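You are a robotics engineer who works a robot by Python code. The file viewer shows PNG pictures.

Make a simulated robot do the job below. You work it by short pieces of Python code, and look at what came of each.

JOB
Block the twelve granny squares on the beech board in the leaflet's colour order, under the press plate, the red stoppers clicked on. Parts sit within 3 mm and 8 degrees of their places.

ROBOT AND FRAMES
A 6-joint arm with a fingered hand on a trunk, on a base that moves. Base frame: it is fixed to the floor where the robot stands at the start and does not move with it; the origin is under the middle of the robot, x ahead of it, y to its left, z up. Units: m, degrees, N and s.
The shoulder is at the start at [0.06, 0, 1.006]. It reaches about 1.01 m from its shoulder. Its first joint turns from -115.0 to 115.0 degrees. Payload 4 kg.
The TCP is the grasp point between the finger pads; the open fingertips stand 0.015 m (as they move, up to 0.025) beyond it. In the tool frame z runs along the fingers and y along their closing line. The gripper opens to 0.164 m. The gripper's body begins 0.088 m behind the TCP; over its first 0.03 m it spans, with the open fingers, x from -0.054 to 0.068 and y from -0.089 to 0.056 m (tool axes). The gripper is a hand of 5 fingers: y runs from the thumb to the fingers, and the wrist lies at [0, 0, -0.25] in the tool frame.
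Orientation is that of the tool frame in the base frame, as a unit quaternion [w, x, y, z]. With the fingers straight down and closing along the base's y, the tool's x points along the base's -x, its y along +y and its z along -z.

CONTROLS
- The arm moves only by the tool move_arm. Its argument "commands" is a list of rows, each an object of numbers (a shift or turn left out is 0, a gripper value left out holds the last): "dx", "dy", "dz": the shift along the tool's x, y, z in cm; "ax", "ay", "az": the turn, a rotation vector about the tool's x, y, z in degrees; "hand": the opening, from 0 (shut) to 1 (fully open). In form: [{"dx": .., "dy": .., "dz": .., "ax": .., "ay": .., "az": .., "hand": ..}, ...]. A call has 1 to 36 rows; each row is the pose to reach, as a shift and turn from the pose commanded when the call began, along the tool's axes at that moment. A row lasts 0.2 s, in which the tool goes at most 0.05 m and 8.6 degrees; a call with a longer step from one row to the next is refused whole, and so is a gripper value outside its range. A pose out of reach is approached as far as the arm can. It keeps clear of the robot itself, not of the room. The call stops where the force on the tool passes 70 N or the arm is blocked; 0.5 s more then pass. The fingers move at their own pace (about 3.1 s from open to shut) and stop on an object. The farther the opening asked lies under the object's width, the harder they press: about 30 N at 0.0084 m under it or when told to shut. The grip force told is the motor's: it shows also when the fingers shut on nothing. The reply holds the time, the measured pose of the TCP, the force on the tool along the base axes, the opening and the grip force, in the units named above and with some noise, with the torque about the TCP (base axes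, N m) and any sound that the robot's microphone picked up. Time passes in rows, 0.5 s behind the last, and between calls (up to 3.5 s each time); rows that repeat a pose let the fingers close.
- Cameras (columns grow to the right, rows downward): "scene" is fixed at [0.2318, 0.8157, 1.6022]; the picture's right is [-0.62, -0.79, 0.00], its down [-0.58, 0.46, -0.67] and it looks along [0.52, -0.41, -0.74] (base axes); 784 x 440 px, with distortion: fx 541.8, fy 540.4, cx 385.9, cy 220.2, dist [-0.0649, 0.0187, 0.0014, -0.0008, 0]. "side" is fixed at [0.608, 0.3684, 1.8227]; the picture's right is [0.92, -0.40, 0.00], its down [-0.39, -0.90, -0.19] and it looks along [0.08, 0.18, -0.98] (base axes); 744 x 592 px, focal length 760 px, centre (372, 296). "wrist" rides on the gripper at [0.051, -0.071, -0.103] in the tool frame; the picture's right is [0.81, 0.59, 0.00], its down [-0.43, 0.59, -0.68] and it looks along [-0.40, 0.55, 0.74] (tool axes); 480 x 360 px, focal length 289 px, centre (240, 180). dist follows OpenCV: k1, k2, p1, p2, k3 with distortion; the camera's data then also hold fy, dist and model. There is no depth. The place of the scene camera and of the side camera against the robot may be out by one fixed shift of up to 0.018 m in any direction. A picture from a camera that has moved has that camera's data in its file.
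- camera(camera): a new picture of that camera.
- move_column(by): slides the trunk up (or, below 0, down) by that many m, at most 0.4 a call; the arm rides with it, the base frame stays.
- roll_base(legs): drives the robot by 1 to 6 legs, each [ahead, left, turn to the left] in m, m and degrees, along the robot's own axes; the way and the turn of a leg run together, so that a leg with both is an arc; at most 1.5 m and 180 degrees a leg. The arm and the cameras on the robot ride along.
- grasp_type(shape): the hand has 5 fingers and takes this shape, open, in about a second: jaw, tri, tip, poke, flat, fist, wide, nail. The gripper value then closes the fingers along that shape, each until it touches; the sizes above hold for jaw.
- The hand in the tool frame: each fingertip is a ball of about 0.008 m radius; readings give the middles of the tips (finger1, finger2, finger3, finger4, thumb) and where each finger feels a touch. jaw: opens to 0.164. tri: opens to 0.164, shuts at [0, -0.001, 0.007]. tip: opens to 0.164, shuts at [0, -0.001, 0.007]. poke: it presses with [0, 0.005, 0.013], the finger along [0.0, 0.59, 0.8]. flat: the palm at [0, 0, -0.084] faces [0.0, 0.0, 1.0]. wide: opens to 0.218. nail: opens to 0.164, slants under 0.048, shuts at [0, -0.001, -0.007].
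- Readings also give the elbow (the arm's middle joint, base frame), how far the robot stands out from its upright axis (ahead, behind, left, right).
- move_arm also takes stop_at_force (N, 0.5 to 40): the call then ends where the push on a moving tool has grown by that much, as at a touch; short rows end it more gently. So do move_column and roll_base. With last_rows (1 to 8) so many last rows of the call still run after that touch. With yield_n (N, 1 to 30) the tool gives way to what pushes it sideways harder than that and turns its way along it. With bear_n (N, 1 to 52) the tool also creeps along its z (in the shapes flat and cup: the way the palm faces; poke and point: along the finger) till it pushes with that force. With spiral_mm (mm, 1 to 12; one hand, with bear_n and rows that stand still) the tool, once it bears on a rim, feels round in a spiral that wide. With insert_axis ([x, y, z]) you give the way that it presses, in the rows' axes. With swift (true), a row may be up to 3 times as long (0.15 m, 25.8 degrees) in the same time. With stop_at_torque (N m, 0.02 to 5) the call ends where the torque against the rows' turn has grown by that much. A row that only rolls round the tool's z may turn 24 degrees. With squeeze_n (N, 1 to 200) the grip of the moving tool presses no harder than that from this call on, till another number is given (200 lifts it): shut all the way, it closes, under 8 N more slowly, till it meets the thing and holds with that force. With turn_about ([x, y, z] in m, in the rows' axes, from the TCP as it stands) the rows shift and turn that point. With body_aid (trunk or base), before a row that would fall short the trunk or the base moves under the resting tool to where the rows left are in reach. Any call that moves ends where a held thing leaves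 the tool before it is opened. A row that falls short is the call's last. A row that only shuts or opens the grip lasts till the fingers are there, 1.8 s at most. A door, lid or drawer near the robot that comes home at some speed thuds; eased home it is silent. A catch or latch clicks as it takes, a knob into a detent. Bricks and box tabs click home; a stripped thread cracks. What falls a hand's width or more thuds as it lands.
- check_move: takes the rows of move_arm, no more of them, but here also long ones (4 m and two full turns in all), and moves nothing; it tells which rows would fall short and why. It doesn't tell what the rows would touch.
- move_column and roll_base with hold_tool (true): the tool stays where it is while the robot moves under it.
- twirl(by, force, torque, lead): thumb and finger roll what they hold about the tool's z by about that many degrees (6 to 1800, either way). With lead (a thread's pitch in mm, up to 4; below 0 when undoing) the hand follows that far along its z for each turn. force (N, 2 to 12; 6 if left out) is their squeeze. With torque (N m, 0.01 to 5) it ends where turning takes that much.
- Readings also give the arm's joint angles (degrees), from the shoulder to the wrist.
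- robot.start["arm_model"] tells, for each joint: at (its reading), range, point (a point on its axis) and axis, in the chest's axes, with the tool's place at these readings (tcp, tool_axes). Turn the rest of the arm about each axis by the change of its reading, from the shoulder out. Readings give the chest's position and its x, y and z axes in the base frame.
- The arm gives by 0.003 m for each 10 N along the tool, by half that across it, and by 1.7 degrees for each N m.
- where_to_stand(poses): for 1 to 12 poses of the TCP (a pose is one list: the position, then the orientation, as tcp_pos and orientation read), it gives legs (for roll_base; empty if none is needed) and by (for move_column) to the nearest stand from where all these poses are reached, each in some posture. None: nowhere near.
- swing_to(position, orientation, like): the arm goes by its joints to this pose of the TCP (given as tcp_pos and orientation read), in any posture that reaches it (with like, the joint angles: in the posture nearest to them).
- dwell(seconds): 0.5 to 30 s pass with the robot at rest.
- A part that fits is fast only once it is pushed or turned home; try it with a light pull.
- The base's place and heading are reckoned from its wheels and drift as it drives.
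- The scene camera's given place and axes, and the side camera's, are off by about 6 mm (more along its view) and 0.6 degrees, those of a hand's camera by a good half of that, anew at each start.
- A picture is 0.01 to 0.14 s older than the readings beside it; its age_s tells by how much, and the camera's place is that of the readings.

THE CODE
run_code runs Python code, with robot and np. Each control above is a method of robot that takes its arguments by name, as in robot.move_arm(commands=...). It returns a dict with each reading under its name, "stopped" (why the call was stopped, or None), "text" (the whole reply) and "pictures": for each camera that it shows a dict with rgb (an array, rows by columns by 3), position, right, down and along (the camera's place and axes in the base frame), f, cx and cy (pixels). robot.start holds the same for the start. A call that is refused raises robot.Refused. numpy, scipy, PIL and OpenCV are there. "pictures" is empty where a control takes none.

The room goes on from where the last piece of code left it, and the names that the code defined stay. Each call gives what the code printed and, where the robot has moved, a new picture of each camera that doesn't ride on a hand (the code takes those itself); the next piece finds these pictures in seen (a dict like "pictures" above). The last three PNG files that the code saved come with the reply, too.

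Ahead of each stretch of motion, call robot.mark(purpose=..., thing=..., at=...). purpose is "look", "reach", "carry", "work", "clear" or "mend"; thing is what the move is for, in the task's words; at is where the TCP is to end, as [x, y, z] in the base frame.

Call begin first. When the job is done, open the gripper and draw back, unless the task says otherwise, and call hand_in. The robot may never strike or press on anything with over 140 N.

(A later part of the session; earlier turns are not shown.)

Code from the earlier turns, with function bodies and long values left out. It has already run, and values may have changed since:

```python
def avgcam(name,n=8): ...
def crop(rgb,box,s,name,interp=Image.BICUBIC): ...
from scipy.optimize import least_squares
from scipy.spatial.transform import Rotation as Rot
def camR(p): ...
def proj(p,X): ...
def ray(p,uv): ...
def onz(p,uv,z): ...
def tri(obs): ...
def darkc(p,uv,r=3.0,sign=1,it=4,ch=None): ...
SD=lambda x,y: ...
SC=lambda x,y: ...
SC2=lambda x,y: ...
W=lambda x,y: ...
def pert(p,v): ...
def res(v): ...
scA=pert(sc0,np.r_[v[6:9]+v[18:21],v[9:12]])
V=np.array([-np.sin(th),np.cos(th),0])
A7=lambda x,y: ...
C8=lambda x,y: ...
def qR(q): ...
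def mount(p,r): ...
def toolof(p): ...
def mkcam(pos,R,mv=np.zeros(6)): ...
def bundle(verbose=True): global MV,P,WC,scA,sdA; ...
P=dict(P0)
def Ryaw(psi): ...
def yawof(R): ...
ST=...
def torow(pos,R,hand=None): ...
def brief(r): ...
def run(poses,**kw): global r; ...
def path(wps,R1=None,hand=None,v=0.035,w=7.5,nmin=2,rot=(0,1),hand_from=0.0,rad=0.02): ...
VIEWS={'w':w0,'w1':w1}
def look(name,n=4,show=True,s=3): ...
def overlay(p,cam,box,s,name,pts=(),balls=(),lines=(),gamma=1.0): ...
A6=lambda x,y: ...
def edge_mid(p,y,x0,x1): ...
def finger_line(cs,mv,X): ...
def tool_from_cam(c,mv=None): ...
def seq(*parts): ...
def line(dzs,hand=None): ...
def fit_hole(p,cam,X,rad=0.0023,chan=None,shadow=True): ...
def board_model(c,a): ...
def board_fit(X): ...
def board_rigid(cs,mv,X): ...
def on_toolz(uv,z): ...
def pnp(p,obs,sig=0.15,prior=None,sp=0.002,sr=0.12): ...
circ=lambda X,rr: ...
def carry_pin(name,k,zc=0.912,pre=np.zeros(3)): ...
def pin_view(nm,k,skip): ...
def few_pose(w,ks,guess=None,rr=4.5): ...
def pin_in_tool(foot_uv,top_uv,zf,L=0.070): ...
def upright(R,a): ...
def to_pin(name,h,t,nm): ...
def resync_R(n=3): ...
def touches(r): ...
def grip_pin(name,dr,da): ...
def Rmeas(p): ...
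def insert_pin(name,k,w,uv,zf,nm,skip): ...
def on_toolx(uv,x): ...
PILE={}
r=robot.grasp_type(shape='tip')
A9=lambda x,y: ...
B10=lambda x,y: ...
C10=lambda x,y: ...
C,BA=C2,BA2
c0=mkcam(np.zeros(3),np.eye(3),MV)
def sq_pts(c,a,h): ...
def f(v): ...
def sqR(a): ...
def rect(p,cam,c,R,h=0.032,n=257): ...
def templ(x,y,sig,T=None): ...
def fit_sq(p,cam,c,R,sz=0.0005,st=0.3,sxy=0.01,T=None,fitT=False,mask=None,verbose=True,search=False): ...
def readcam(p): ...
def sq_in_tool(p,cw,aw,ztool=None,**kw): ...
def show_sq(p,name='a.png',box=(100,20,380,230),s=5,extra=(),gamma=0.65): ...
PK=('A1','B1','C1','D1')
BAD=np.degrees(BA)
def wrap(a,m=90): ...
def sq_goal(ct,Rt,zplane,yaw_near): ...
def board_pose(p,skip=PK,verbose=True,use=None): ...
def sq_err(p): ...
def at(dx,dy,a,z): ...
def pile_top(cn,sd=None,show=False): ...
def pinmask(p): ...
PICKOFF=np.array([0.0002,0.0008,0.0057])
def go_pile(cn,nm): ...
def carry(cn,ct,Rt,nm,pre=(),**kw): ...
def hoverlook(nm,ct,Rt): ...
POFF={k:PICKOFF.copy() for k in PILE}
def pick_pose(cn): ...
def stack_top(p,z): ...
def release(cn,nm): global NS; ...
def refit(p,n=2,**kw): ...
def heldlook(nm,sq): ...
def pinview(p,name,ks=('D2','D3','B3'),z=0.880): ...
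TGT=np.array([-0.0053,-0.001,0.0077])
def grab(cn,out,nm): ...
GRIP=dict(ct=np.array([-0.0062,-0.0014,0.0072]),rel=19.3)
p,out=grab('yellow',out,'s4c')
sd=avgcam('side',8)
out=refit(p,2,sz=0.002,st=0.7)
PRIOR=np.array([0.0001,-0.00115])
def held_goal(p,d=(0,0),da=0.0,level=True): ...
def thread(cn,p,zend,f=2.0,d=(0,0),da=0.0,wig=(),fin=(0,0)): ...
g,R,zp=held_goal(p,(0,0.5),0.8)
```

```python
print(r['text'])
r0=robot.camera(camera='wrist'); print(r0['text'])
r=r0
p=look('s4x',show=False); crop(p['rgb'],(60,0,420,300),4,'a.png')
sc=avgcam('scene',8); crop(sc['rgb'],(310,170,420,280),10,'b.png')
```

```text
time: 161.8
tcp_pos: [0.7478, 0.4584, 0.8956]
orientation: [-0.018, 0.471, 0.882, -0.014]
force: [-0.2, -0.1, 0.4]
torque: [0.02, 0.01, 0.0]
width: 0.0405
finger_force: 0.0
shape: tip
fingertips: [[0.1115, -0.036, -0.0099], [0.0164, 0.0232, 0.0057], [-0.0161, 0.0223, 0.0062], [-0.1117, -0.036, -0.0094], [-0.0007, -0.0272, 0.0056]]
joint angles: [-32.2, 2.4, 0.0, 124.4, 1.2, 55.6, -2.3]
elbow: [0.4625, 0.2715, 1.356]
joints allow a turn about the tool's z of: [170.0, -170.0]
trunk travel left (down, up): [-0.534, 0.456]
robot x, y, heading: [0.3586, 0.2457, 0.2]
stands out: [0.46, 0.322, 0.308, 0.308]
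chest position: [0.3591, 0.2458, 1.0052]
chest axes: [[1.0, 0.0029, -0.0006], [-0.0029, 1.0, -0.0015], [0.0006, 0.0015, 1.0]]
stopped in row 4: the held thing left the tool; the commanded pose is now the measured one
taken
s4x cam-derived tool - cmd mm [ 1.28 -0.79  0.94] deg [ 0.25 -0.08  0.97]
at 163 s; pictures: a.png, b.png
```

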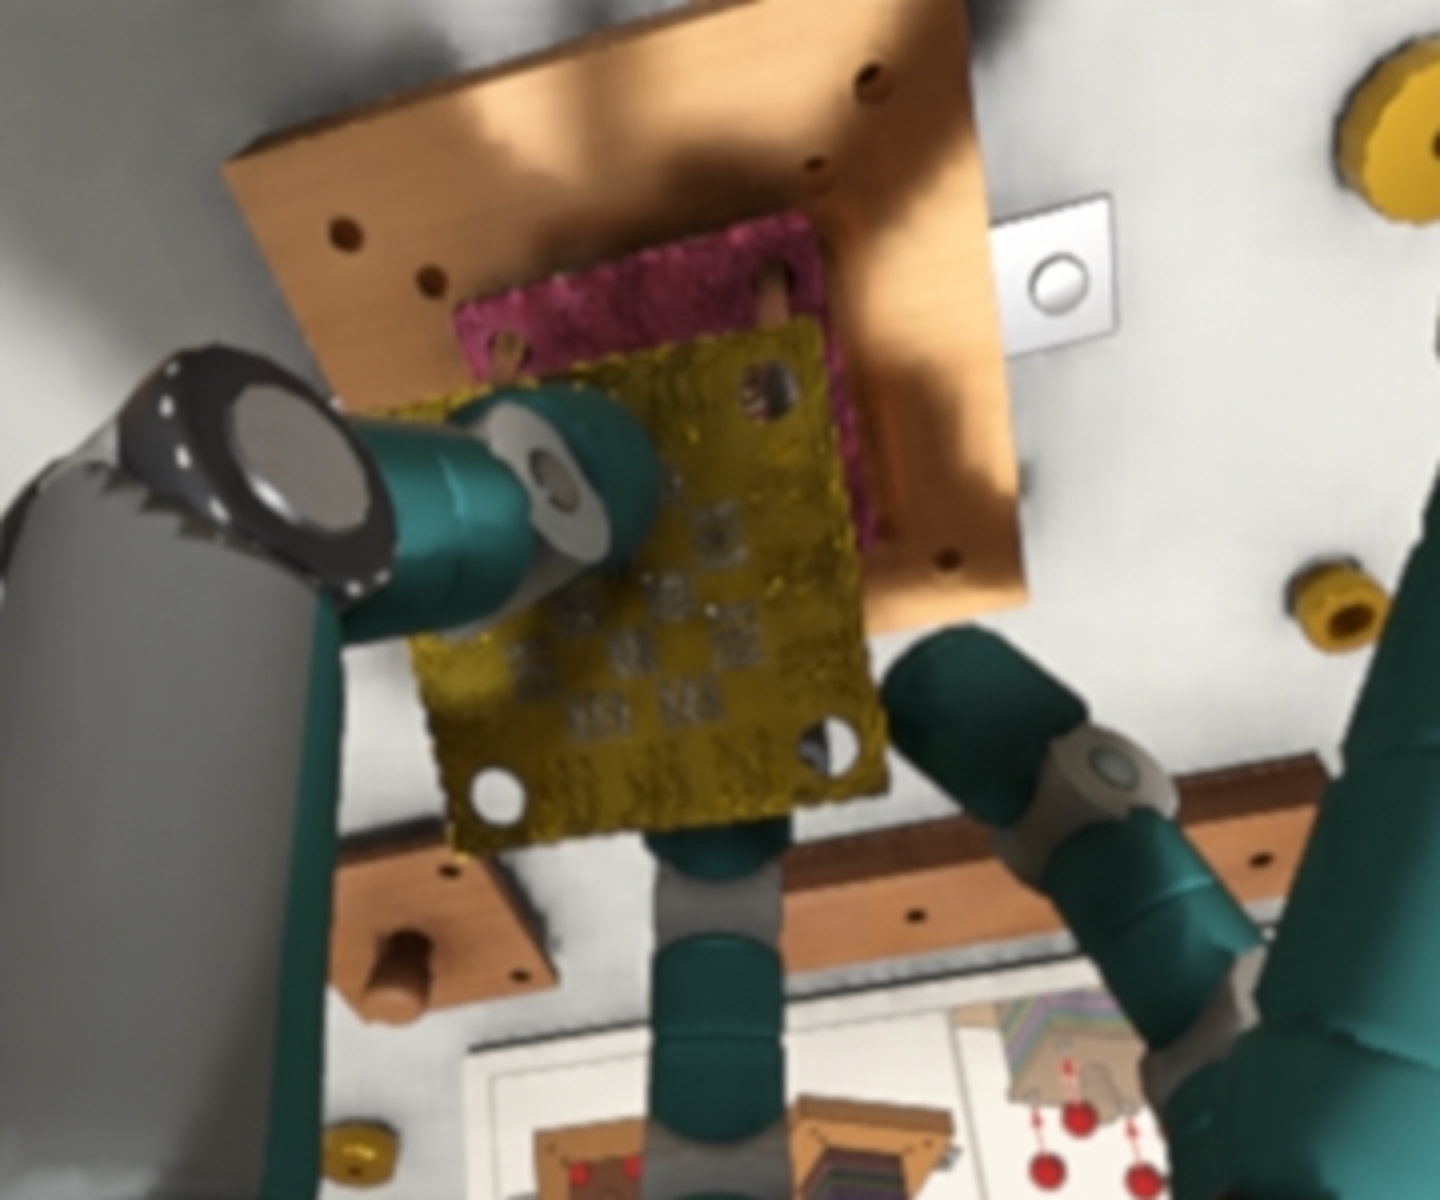

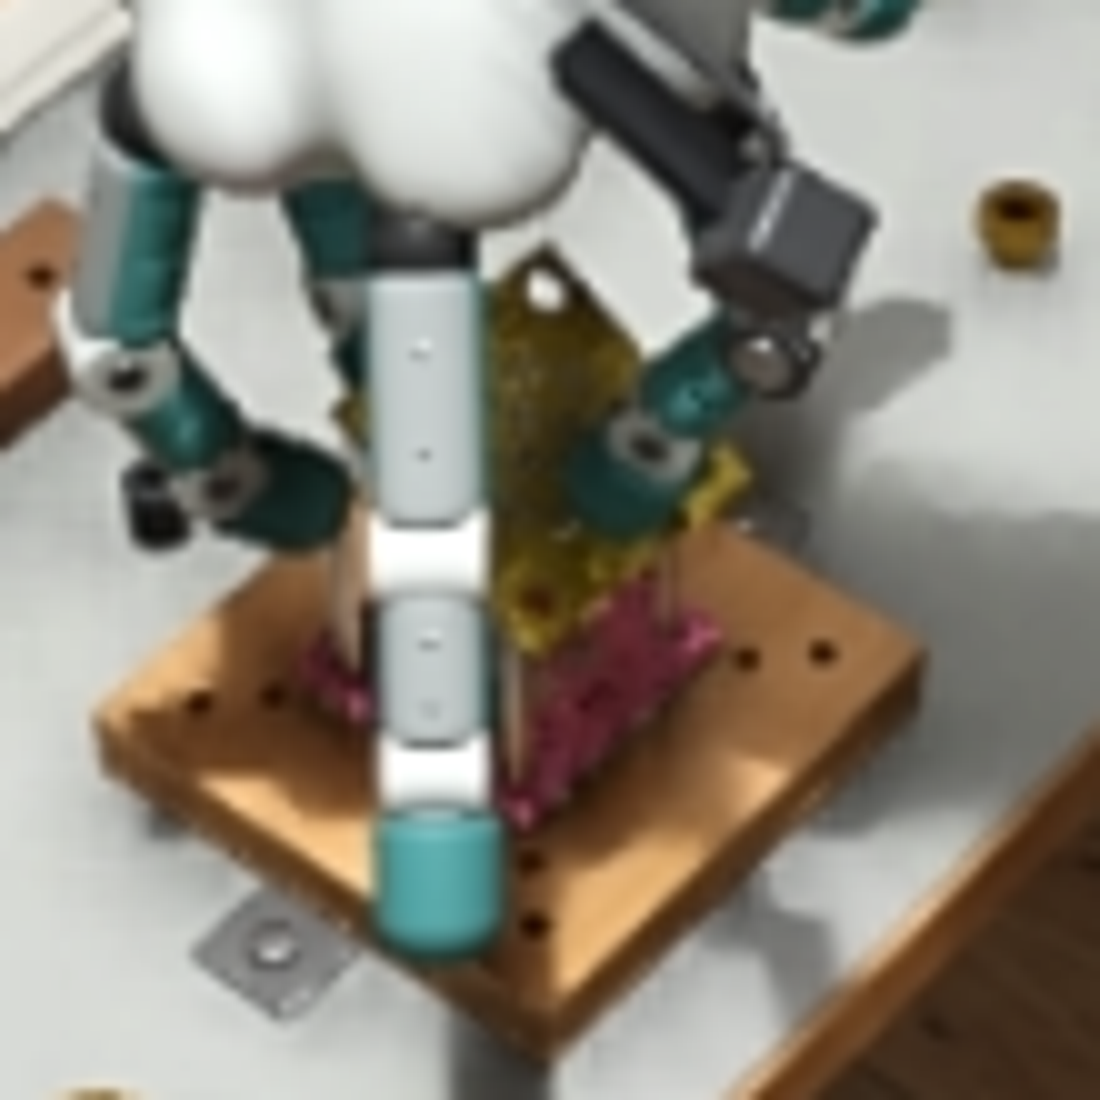

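```python
r=robot.dwell(seconds=0.5); print(r['text'])
p=look('s4y',n=6,show=False); readcam(p); print(np.round(p['read'][0],4))
board_pose(p)
pos,Ra=p['fit']; cam=p['cam']
uv=np.array([[770,391],[828,747],[497,797]])/4+[60,0]
L=np.array([[-.021,.021,0],[.021,.021,0],[.021,-.021,0]])
uvc=np.array([[818,318],[890,790],[452,857]])/4+[60,0]; Lc=np.array([[-.0275,.0275,0],[.0275,.0275,0],[.0275,-.0275,0]])
for t0 in (-35,):
    f=lambda v:(proj(cam,v[:3]+np.r_[L,Lc]@(Rot.from_rotvec(v[3:]).as_matrix()@sqR(BAD)).T)-np.r_[uv,uvc]).ravel()*np.r_[[1]*6,[0.3]*6]
    s=least_squares(f,np.r_[C[:2],0.889,np.radians(t0)*V],x_scale=1e-3)
    cw=s.x[:3]; Rw=Rot.from_rotvec(s.x[3:]).as_matrix()@sqR(BAD); print(np.round(s.fun,2),np.round((cw-C)*1e3,1),np.round(np.degrees(s.x[3:]),1))
B=sqR(BAD)
def thumbmask(X,Y): return ~((X<230)&(Y<165))
ct,Rt,q=fit_sq(p,c0,Ra.T@(cw-pos),Ra.T@Rw,sz=0.002,st=2,mask=thumbmask,verbose=False); p['sq']=(ct,Rt)
cw2=pos+Ra@ct; Rw2=Ra@Rt
for cw_,Rw_ in((cw,Rw),(cw2,Rw2)):
    print('centre (board axes)',np.round(B.T@(cw_-C)*1e3,1),'normal',np.round(B.T@Rw_[:,2],3),'x',np.round(B.T@Rw_[:,0],3),'y',np.round(B.T@Rw_[:,1],3))
    for nm,(x,y) in zip('ABCD',((1,1),(1,-1),(-1,-1),(-1,1))): print(nm,np.round(B.T@(cw_+Rw_@[x*.021,y*.021,0]-C)*1e3,1))
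for k in PK: print(k,np.round(B.T@(P[k]-C)*1e3,1),'tip z',60.6)
for nm,t in zip(['f1','f2','f3','f4','th'],r['fingertips']):
    X=pos+Ra@np.array(t); print(nm,np.round(B.T@(X-C)*1e3,1),'in square',np.round(Rw2.T@(X-cw2)*1e3,1))
show_sq(p,'a.png',box=(100,40,340,260),s=6,extra=[Ra.T@(np.r_[P[k][:2],0.880]-pos) for k in PK],gamma=0.6)
```

```text
time: 163.2
tcp_pos: [0.7479, 0.4586, 0.8951]
orientation: [-0.018, 0.471, 0.882, -0.014]
force: [-0.4, 0.7, 0.2]
mean force: [-0.38, 0.1, 0.49]
torque: [0.04, 0.0, 0.03]
width: 0.0274
finger_force: 2.9
shape: tip
fingertips: [[0.113, -0.0371, -0.0108], [0.0167, 0.0238, 0.0064], [-0.0058, 0.0064, 0.0082], [-0.114, -0.0372, -0.0109], [0.0003, -0.025, 0.0069]]
joint angles: [-32.2, 2.4, 0.0, 124.4, 1.2, 55.5, -2.3]
elbow: [0.4655, 0.2709, 1.358]
trunk travel left (down, up): [-0.534, 0.456]
robot x, y, heading: [0.3587, 0.2457, 0.2]
stands out: [0.46, 0.322, 0.308, 0.308]
chest position: [0.3592, 0.2458, 1.0052]
chest axes: [[1.0, 0.0029, -0.0006], [-0.0029, 1.0, -0.0015], [0.0006, 0.0015, 1.0]]
s4y cam-derived tool - cmd mm [ 1.28 -0.8   0.94] deg [ 0.25 -0.08  0.97]
[0.7482 0.4583 0.8953]
board pnp rms 0.06 tool [0.74755 0.45797 0.89489] -cmd [ 0.25 -0.79  0.29] -read [-0.69 -0.31 -0.43] rot [ 0.31 -0.08  1.  ] ['A3', 'C2', 'C3']
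[-0.04 -0.    0.16 -0.03 -0.25  0.01 -0.07  0.23  0.07  0.08  0.44 -0.26] [-8.6 -2.8 69.4] [  6.  -29.5  -2.9]
centre (board axes) [-9.  -0.8 69.4] normal [-0.5    0.025  0.866] x [ 0.864 -0.045  0.501] y [0.051 0.999 0.001]
A [10.3 19.2 79.9]
B [  8.1 -22.7  79.9]
C [-28.2 -20.9  58.8]
D [-26.   21.1  58.9]
centre (board axes) [-9.7 -1.2 70.6] normal [-0.595  0.002  0.804] x [ 0.803 -0.037  0.595] y [0.031 0.999 0.02 ]
A [ 7.8 19.  83.5]
B [  6.5 -22.9  82.6]
C [-27.2 -21.4  57.7]
D [-25.9  20.6  58.5]
A1 [21. 21.  0.] tip z 60.6
B1 [ 21. -21.   0.] tip z 60.6
C1 [-21. -21.   0.] tip z 60.6
D1 [-21.  21.   0.] tip z 60.6
f1 [-74.4 100.1  89.8] in square [-44.3  99.6  54.2]
f2 [16.  32.  68.4] in square [ 18.1  33.9 -17. ]
f3 [ 7.7  4.8 66.9] in square [ 11.6   6.4 -13.3]
f4 [   6.6 -111.9   86. ] in square [  26.4 -109.8    2.4]
th [-23.7  -0.8  69.7] in square [-11.8  -0.1   7.6]
at 163 s; pictures: scene, side, a.png
```

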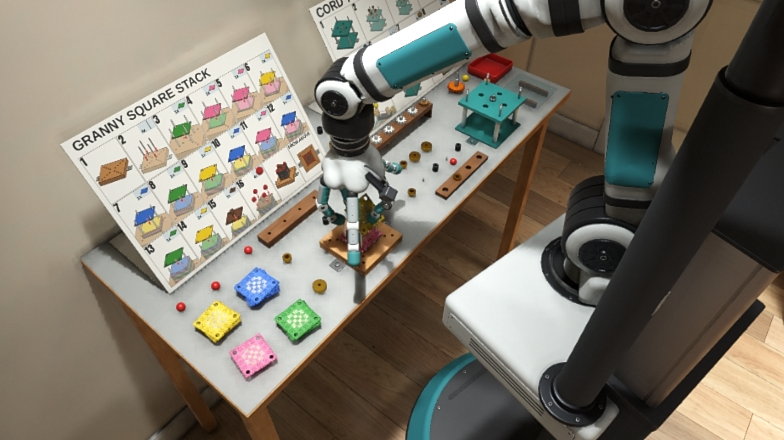

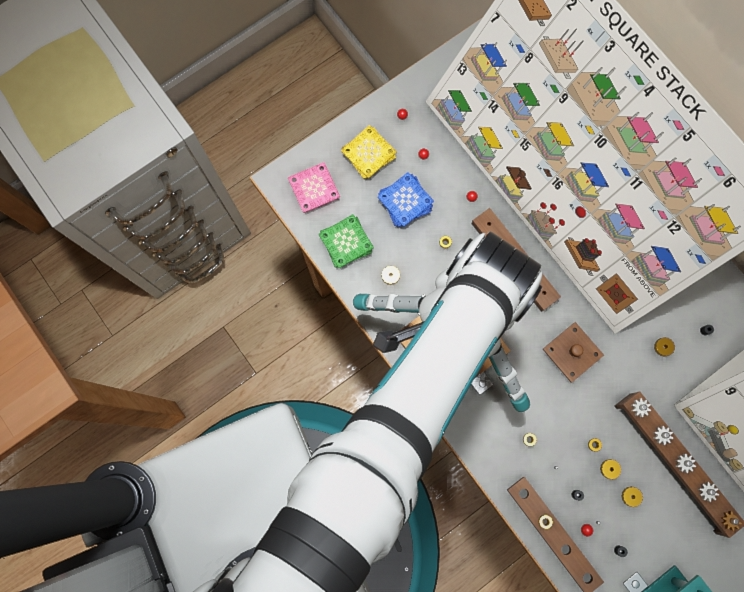

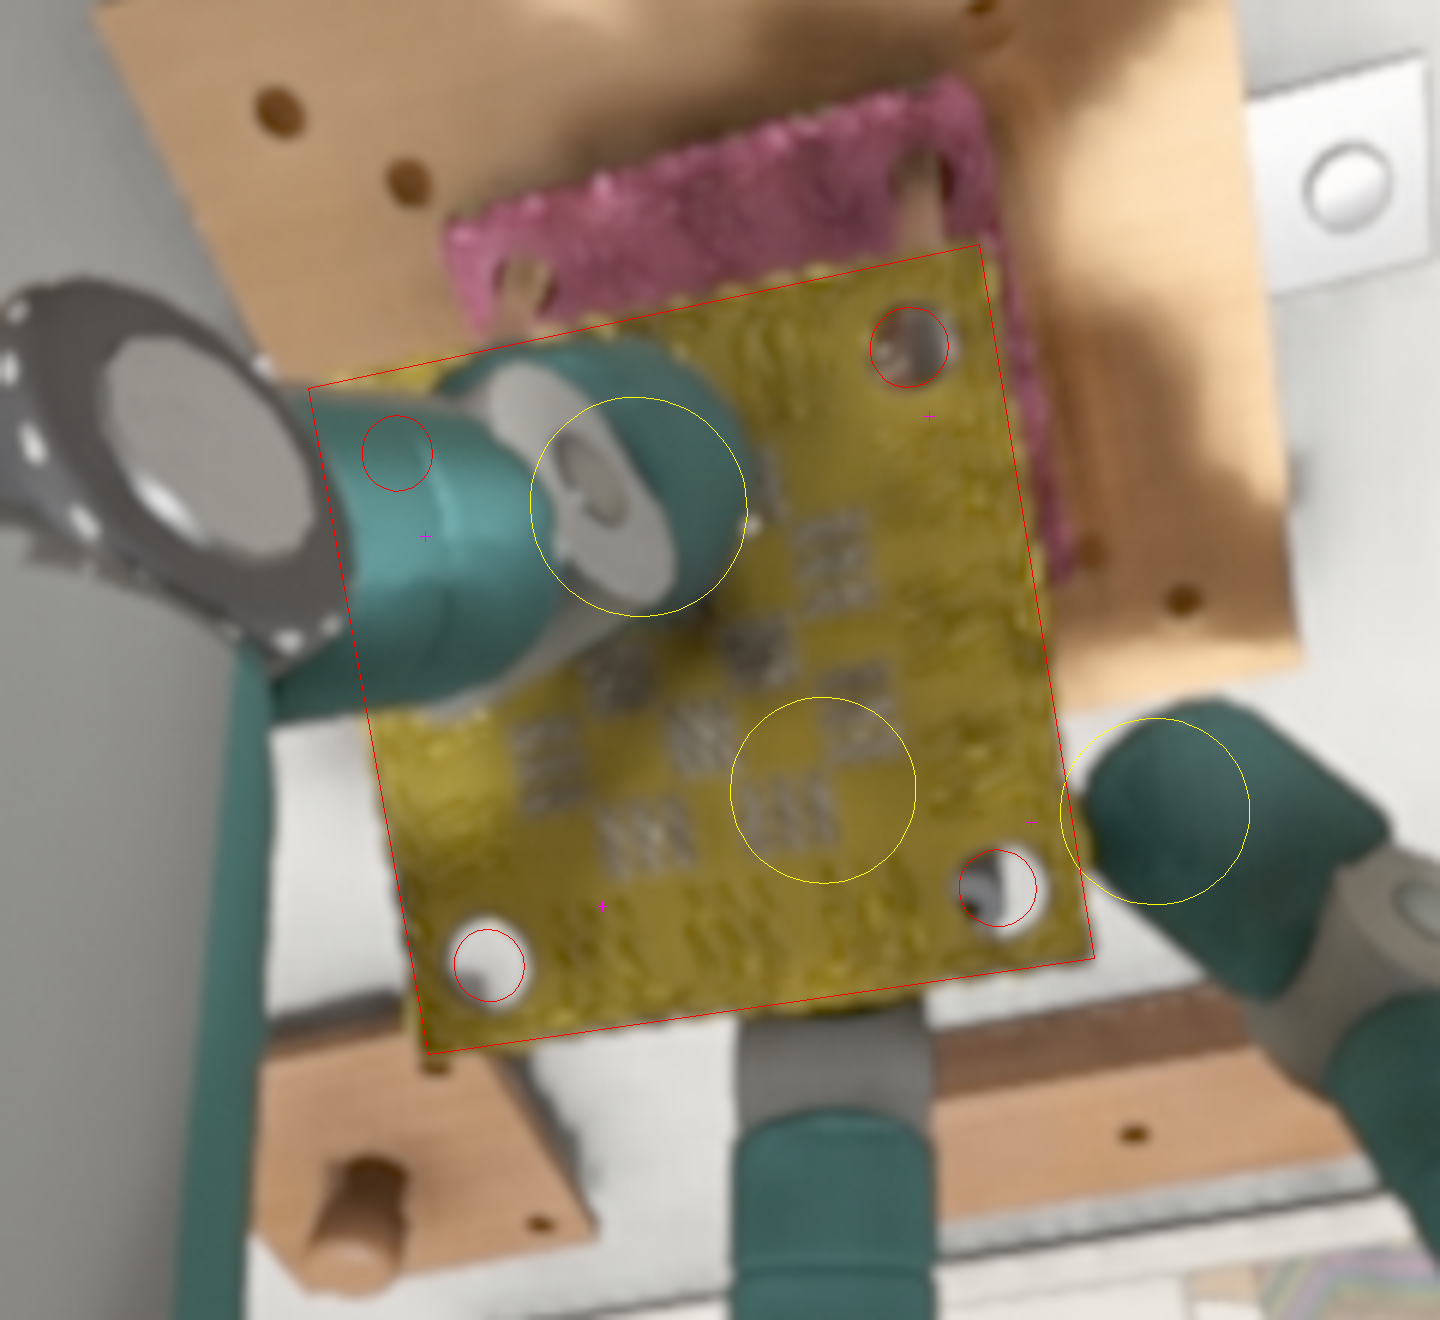

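```python
ST['pos']=pos-np.array([0.0003,-0.0013,0.0011]); ST['R']=Rot.from_rotvec(np.radians([-0.22,0.1,-0.1])).as_matrix()@Ra; ST['hand']=0.0
SQW=(cw2.copy(),Rw2.copy())
def tiltlook(nm,guess,mask=None):
    global SQW
    p=look(nm,n=5,show=False); readcam(p); board_pose(p); pos,Ra=p['fit']; cw,Rw=guess
    ft=np.array(r['fingertips']); tc=proj(c0,ft[4])[0]
    m=mask or (lambda X,Y:(np.hypot(X-tc[0]+4,Y-tc[1]+4)>27)&~((X<tc[0])&(Y<tc[1]+38)))
    ct,Rt=Ra.T@(cw-pos),Ra.T@Rw
    for i in range(2): ct,Rt,q=fit_sq(p,c0,ct,Rt,sz=0.003,st=4,mask=m,verbose=False,search=(i==0))
    p['sq']=(ct,Rt); cw=pos+Ra@ct; Rw=Ra@Rt; SQW=(cw,Rw)
    print('centre',np.round(B.T@(cw-C)*1e3,1),'normal',np.round(B.T@Rw[:,2],3),'tilt',round(np.degrees(np.arccos(Rw[2,2])),1),'misfit',round(q,2))
    print({nm_:np.round(B.T@(cw+Rw@[x*.021,y*.021,0]-C)*1e3,1).tolist() for nm_,(x,y) in zip('ABCD',((1,1),(1,-1),(-1,-1),(-1,1)))})
    for n_,t in zip(['f1','f2','f3','f4','th'],ft):
        if n_ in('f1','f4'): continue
        X=pos+Ra@t; print(n_,np.round(B.T@(X-C)*1e3,1),'in square',np.round(Rw.T@(X-cw)*1e3,1))
    show_sq(p,'a.png',box=(100,40,340,260),s=5,extra=[Ra.T@(np.r_[P[k][:2],0.880]-pos) for k in PK],gamma=0.6)
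    sc=avgcam('scene',8); crop(sc['rgb'],(320,185,410,265),10,'b.png'); return p
d=B@np.array([0.0052,0.0004,0.0034]); p0=ST['pos'].copy()
robot.mark(purpose='mend',thing='yellow granny square',at=[float(x) for x in p0+d])
run([(p0+d*f,ST['R'],None) for f in (0.2,0.45,0.7,0.9,1.0)],stop_at_force=8)
p=tiltlook('s4m1',(SQW[0]+d,SQW[1]))
```

```text
t 164.8 pos [0.75, 0.4599, 0.8981] err [-2.2 -0.9  0.9] [ 0.27  0.02 -0.03] F [-3.5, 0.1, 1.1] T [-0.04, 0.14, -0.07] w 0.0203 ff 9.0 stop None
   > touch: [-, -, [-0.007, 0.0073, -0.0165], -, [-0.0018, -0.0157, 0.0086]]
   > joints allow a turn about the tool's z of: [170.0, -170.0]
s4m1 cam-derived tool - cmd mm [-1.97 -2.36  1.47] deg [ 0.03 -0.04  0.03]
board pnp rms 0.09 tool [0.75093 0.45905 0.89816] -cmd [-1.3  -1.77  0.97] -read [ 0.8  -0.13 -0.22] rot [ 0.12 -0.01  0.06] ['A3', 'C2', 'C3']
centre [-4.7  0.5 75.1] normal [-0.77  -0.025  0.638] tilt 50.4 misfit 0.3
{'A': [8.8, 20.8, 92.1], 'B': [8.7, -21.1, 90.3], 'C': [-18.1, -19.7, 58.0], 'D': [-18.0, 22.2, 59.8]}
f2 [12.8 22.9 75.4] in square [ 10.7  22.4 -13.8]
f3 [ 4.1  7.7 71.8] in square [ 2.8  7.1 -9. ]
th [-15.7   0.8  73.3] in square [-8.4  0.2  7.3]
at 165 s; pictures: scene, side, a.png, b.png
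```

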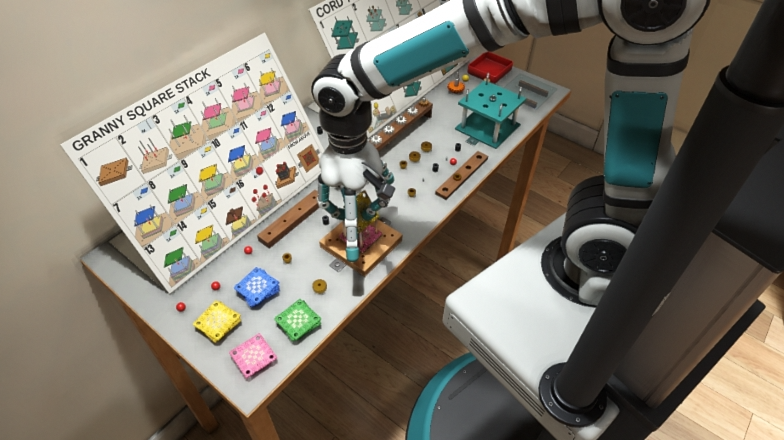

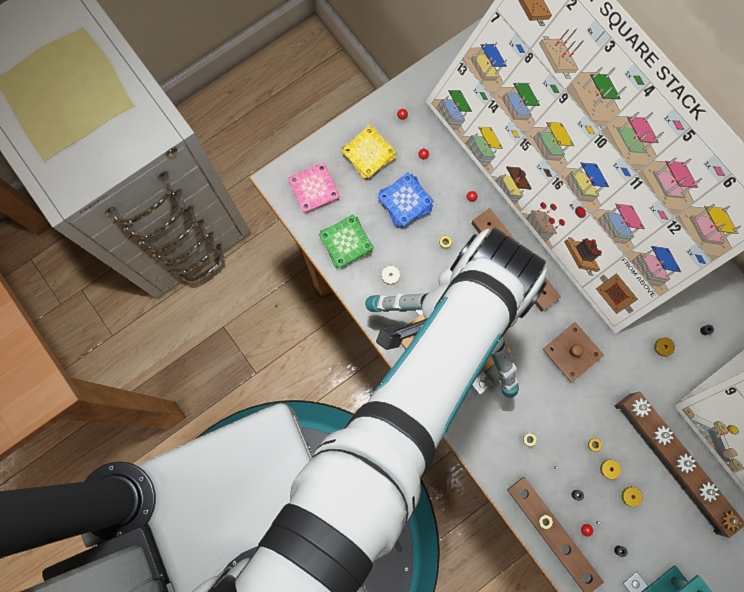

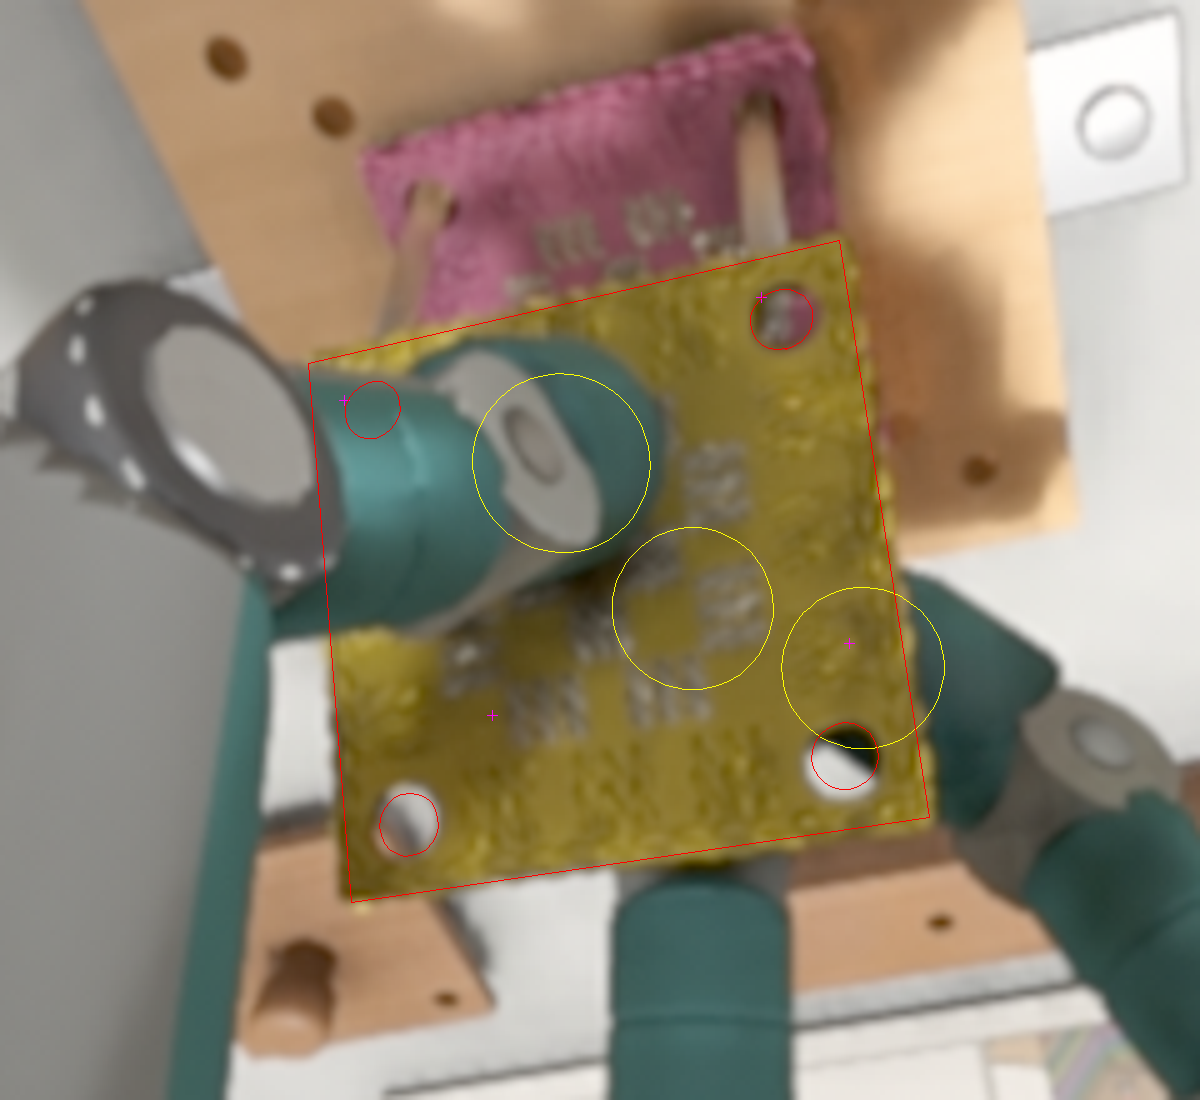

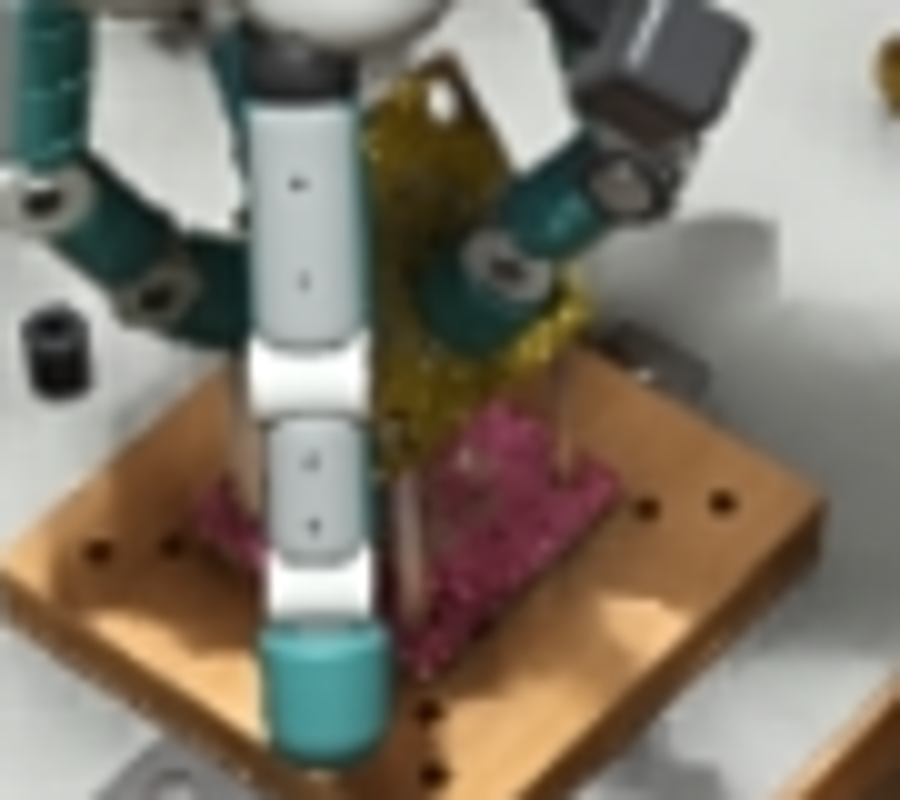

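```python
d=B@np.array([-0.0036,-0.0006,-0.0012]); p0=ST['pos'].copy()
robot.mark(purpose='mend',thing='yellow granny square',at=[float(x) for x in p0+d])
run([(p0+d*f,ST['R'],None) for f in (0.35,0.7,1.0)]+[(p0+d,ST['R'],h) for h in (0.1,0.16,0.21)])
h=np.r_[C[:2],C[2]]+B@[-0.0205,0,0.059]; Rg=B@Rot.from_rotvec([0,-np.radians(30),0]).as_matrix()
p=tiltlook('s4m2',(h+Rg@[0.021,0,0],Rg))
```

```text
t 167.4 pos [0.7487, 0.4592, 0.8958] err [-0.2 -0.2 -0.2] [ 0.32 -0.14  0.17] F [0.3, 0.5, 0.9] T [0.01, 0.0, -0.04] w 0.0344 ff 0.0 stop None
   > mean force: [-0.76, 0.04, 1.24]
   > joints allow a turn about the tool's z of: [170.0, -170.0]
s4m2 cam-derived tool - cmd mm [-0.18 -0.76  0.97] deg [ 0.2  -0.26  0.16]
board pnp rms 0.11 tool [0.74826 0.45828 0.89661] -cmd [-0.59 -1.16  0.62] -read [-0.43 -0.66  0.23] rot [ 0.25 -0.2   0.17] ['A3', 'C2', 'C3', 'D3']
centre [-6.1 -3.2 63.7] normal [-0.523 -0.127  0.843] tilt 32.5 misfit 0.28
{'A': [11.4, 16.4, 77.6], 'B': [12.1, -25.2, 71.8], 'C': [-23.7, -22.8, 49.9], 'D': [-24.4, 18.8, 55.7]}
f2 [14.  29.6 69.7] in square [18.4 33.  -9.6]
f3 [25.   1.  69.6] in square [ 29.3   4.4 -11.9]
th [-22.8  -0.5  70.2] in square [-11.    3.9  13.8]
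at 167 s; pictures: scene, side, a.png, b.png
```

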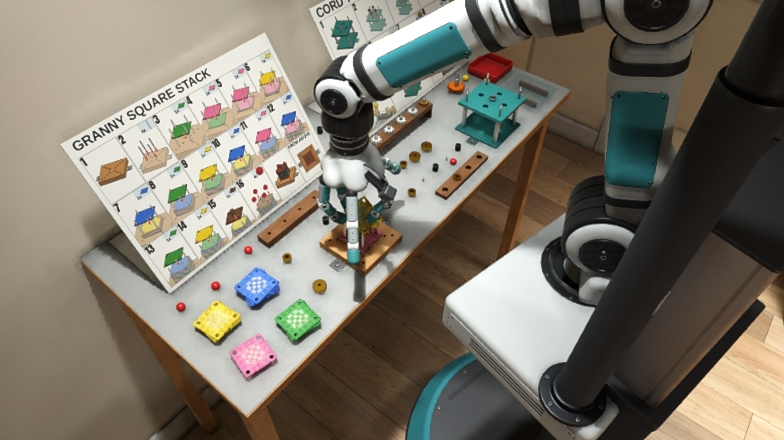

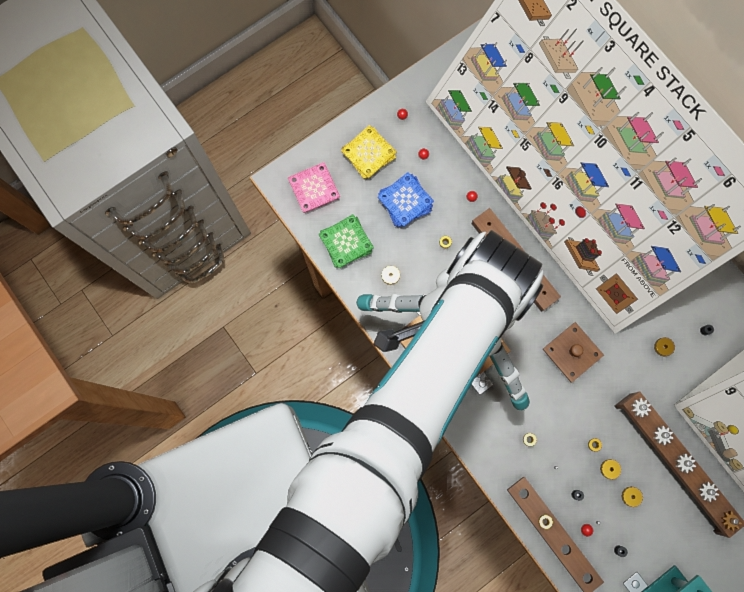

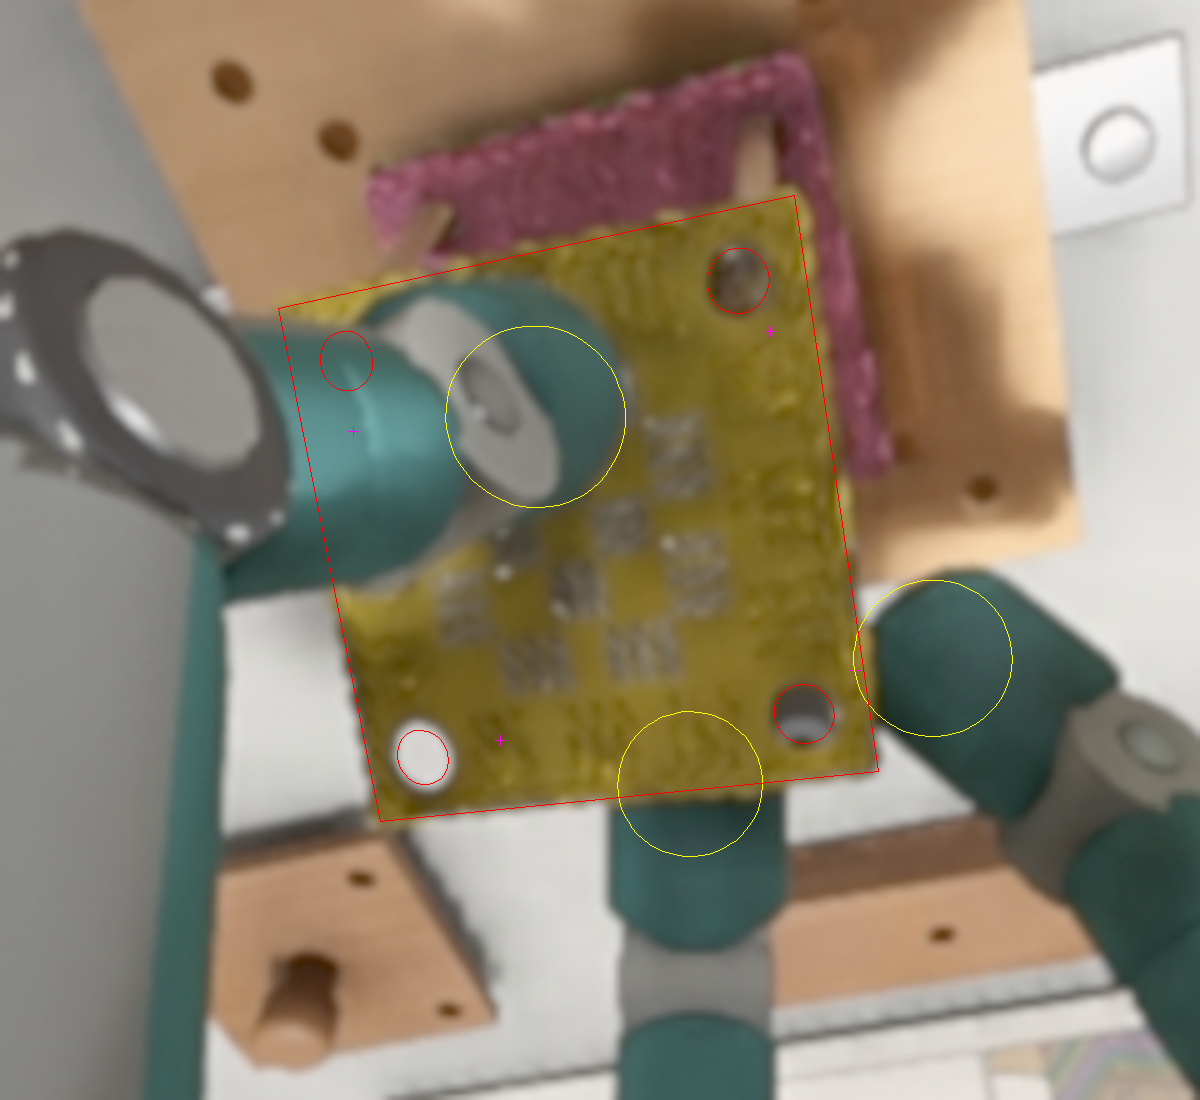

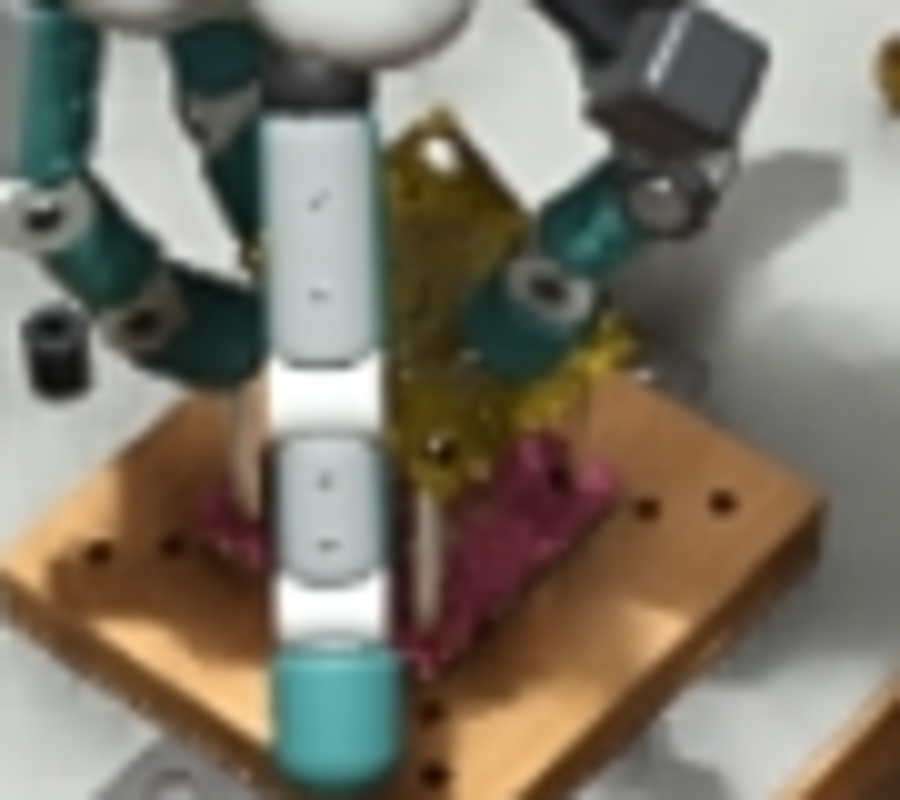

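```python
sc=avgcam('scene',16); crop(sc['rgb'],(335,190,400,260),16,'b.png')
cam=p['cam']
uvw=np.array([[738,281],[803,716],[423,757]])/5+[100,40]; Lw=np.array([[-.021,.021,0],[.021,.021,0],[.021,-.021,0]])
uvs=np.array([[440,152],[440,452]])/10+[320,185]; Ls=np.array([[.021,-.021,0],[-.021,.021,0]])
print('scene check',proj(scA,np.array([P['C2'],P['C3'],P['D2'],P['D3']])),np.array([[647,508],[722,502],[432,712],[432,773]])/10+[320,185])
def f(v):
    R=Rot.from_rotvec(v[3:]).as_matrix()@SQW[1]
    return np.r_[(proj(cam,v[:3]+Lw@R.T)-uvw).ravel()/0.4,(proj(scA,v[:3]+Ls@R.T)-uvs).ravel()/0.4]
s=least_squares(f,np.r_[SQW[0],0,0,0],x_scale=1e-3); cw=s.x[:3]; Rw=Rot.from_rotvec(s.x[3:]).as_matrix()@SQW[1]; print(np.round(s.fun,1))
print('centre',np.round(B.T@(cw-C)*1e3,1),'normal',np.round(B.T@Rw[:,2],3),{nm_:np.round(B.T@(cw+Rw@[x*.021,y*.021,0]-C)*1e3,1).tolist() for nm_,(x,y) in zip('ABCD',((1,1),(1,-1),(-1,-1),(-1,1)))})
overlay(sc,scA,(335,190,400,260),16,'c.png',lines=[[P[k],np.r_[P[k][:2],0.880]] for k in PK]+[[cw+Rw@[x*0.0275,y*0.0275,0] for x,y in((1,1),(-1,1),(-1,-1),(1,-1),(1,1))]],gamma=0.6)
overlay(p,cam,(150,50,300,130),10,'a.png',lines=[[P[k],np.r_[P[k][:2],0.880]] for k in PK],gamma=0.55)
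```

```text
scene check [[384.67536815 235.89996111]
 [392.2238631  235.31128791]
 [363.06564945 256.28961911]
 [363.70174665 262.51109461]] [[384.7 235.8]
 [392.2 235.2]
 [363.2 256.2]
 [363.2 262.3]]
[-0.1  0.1  0.1  0.1 -0.   0.1  0.3  0.7  0.2  0.4]
centre [-6.3 -3.2 64. ] normal [-0.522 -0.141  0.841] {'A': [11.1, 16.3, 78.1], 'B': [12.1, -25.2, 71.7], 'C': [-23.7, -22.7, 49.9], 'D': [-24.7, 18.8, 56.2]}
at 167 s; pictures: b.png, c.png, a.png
```

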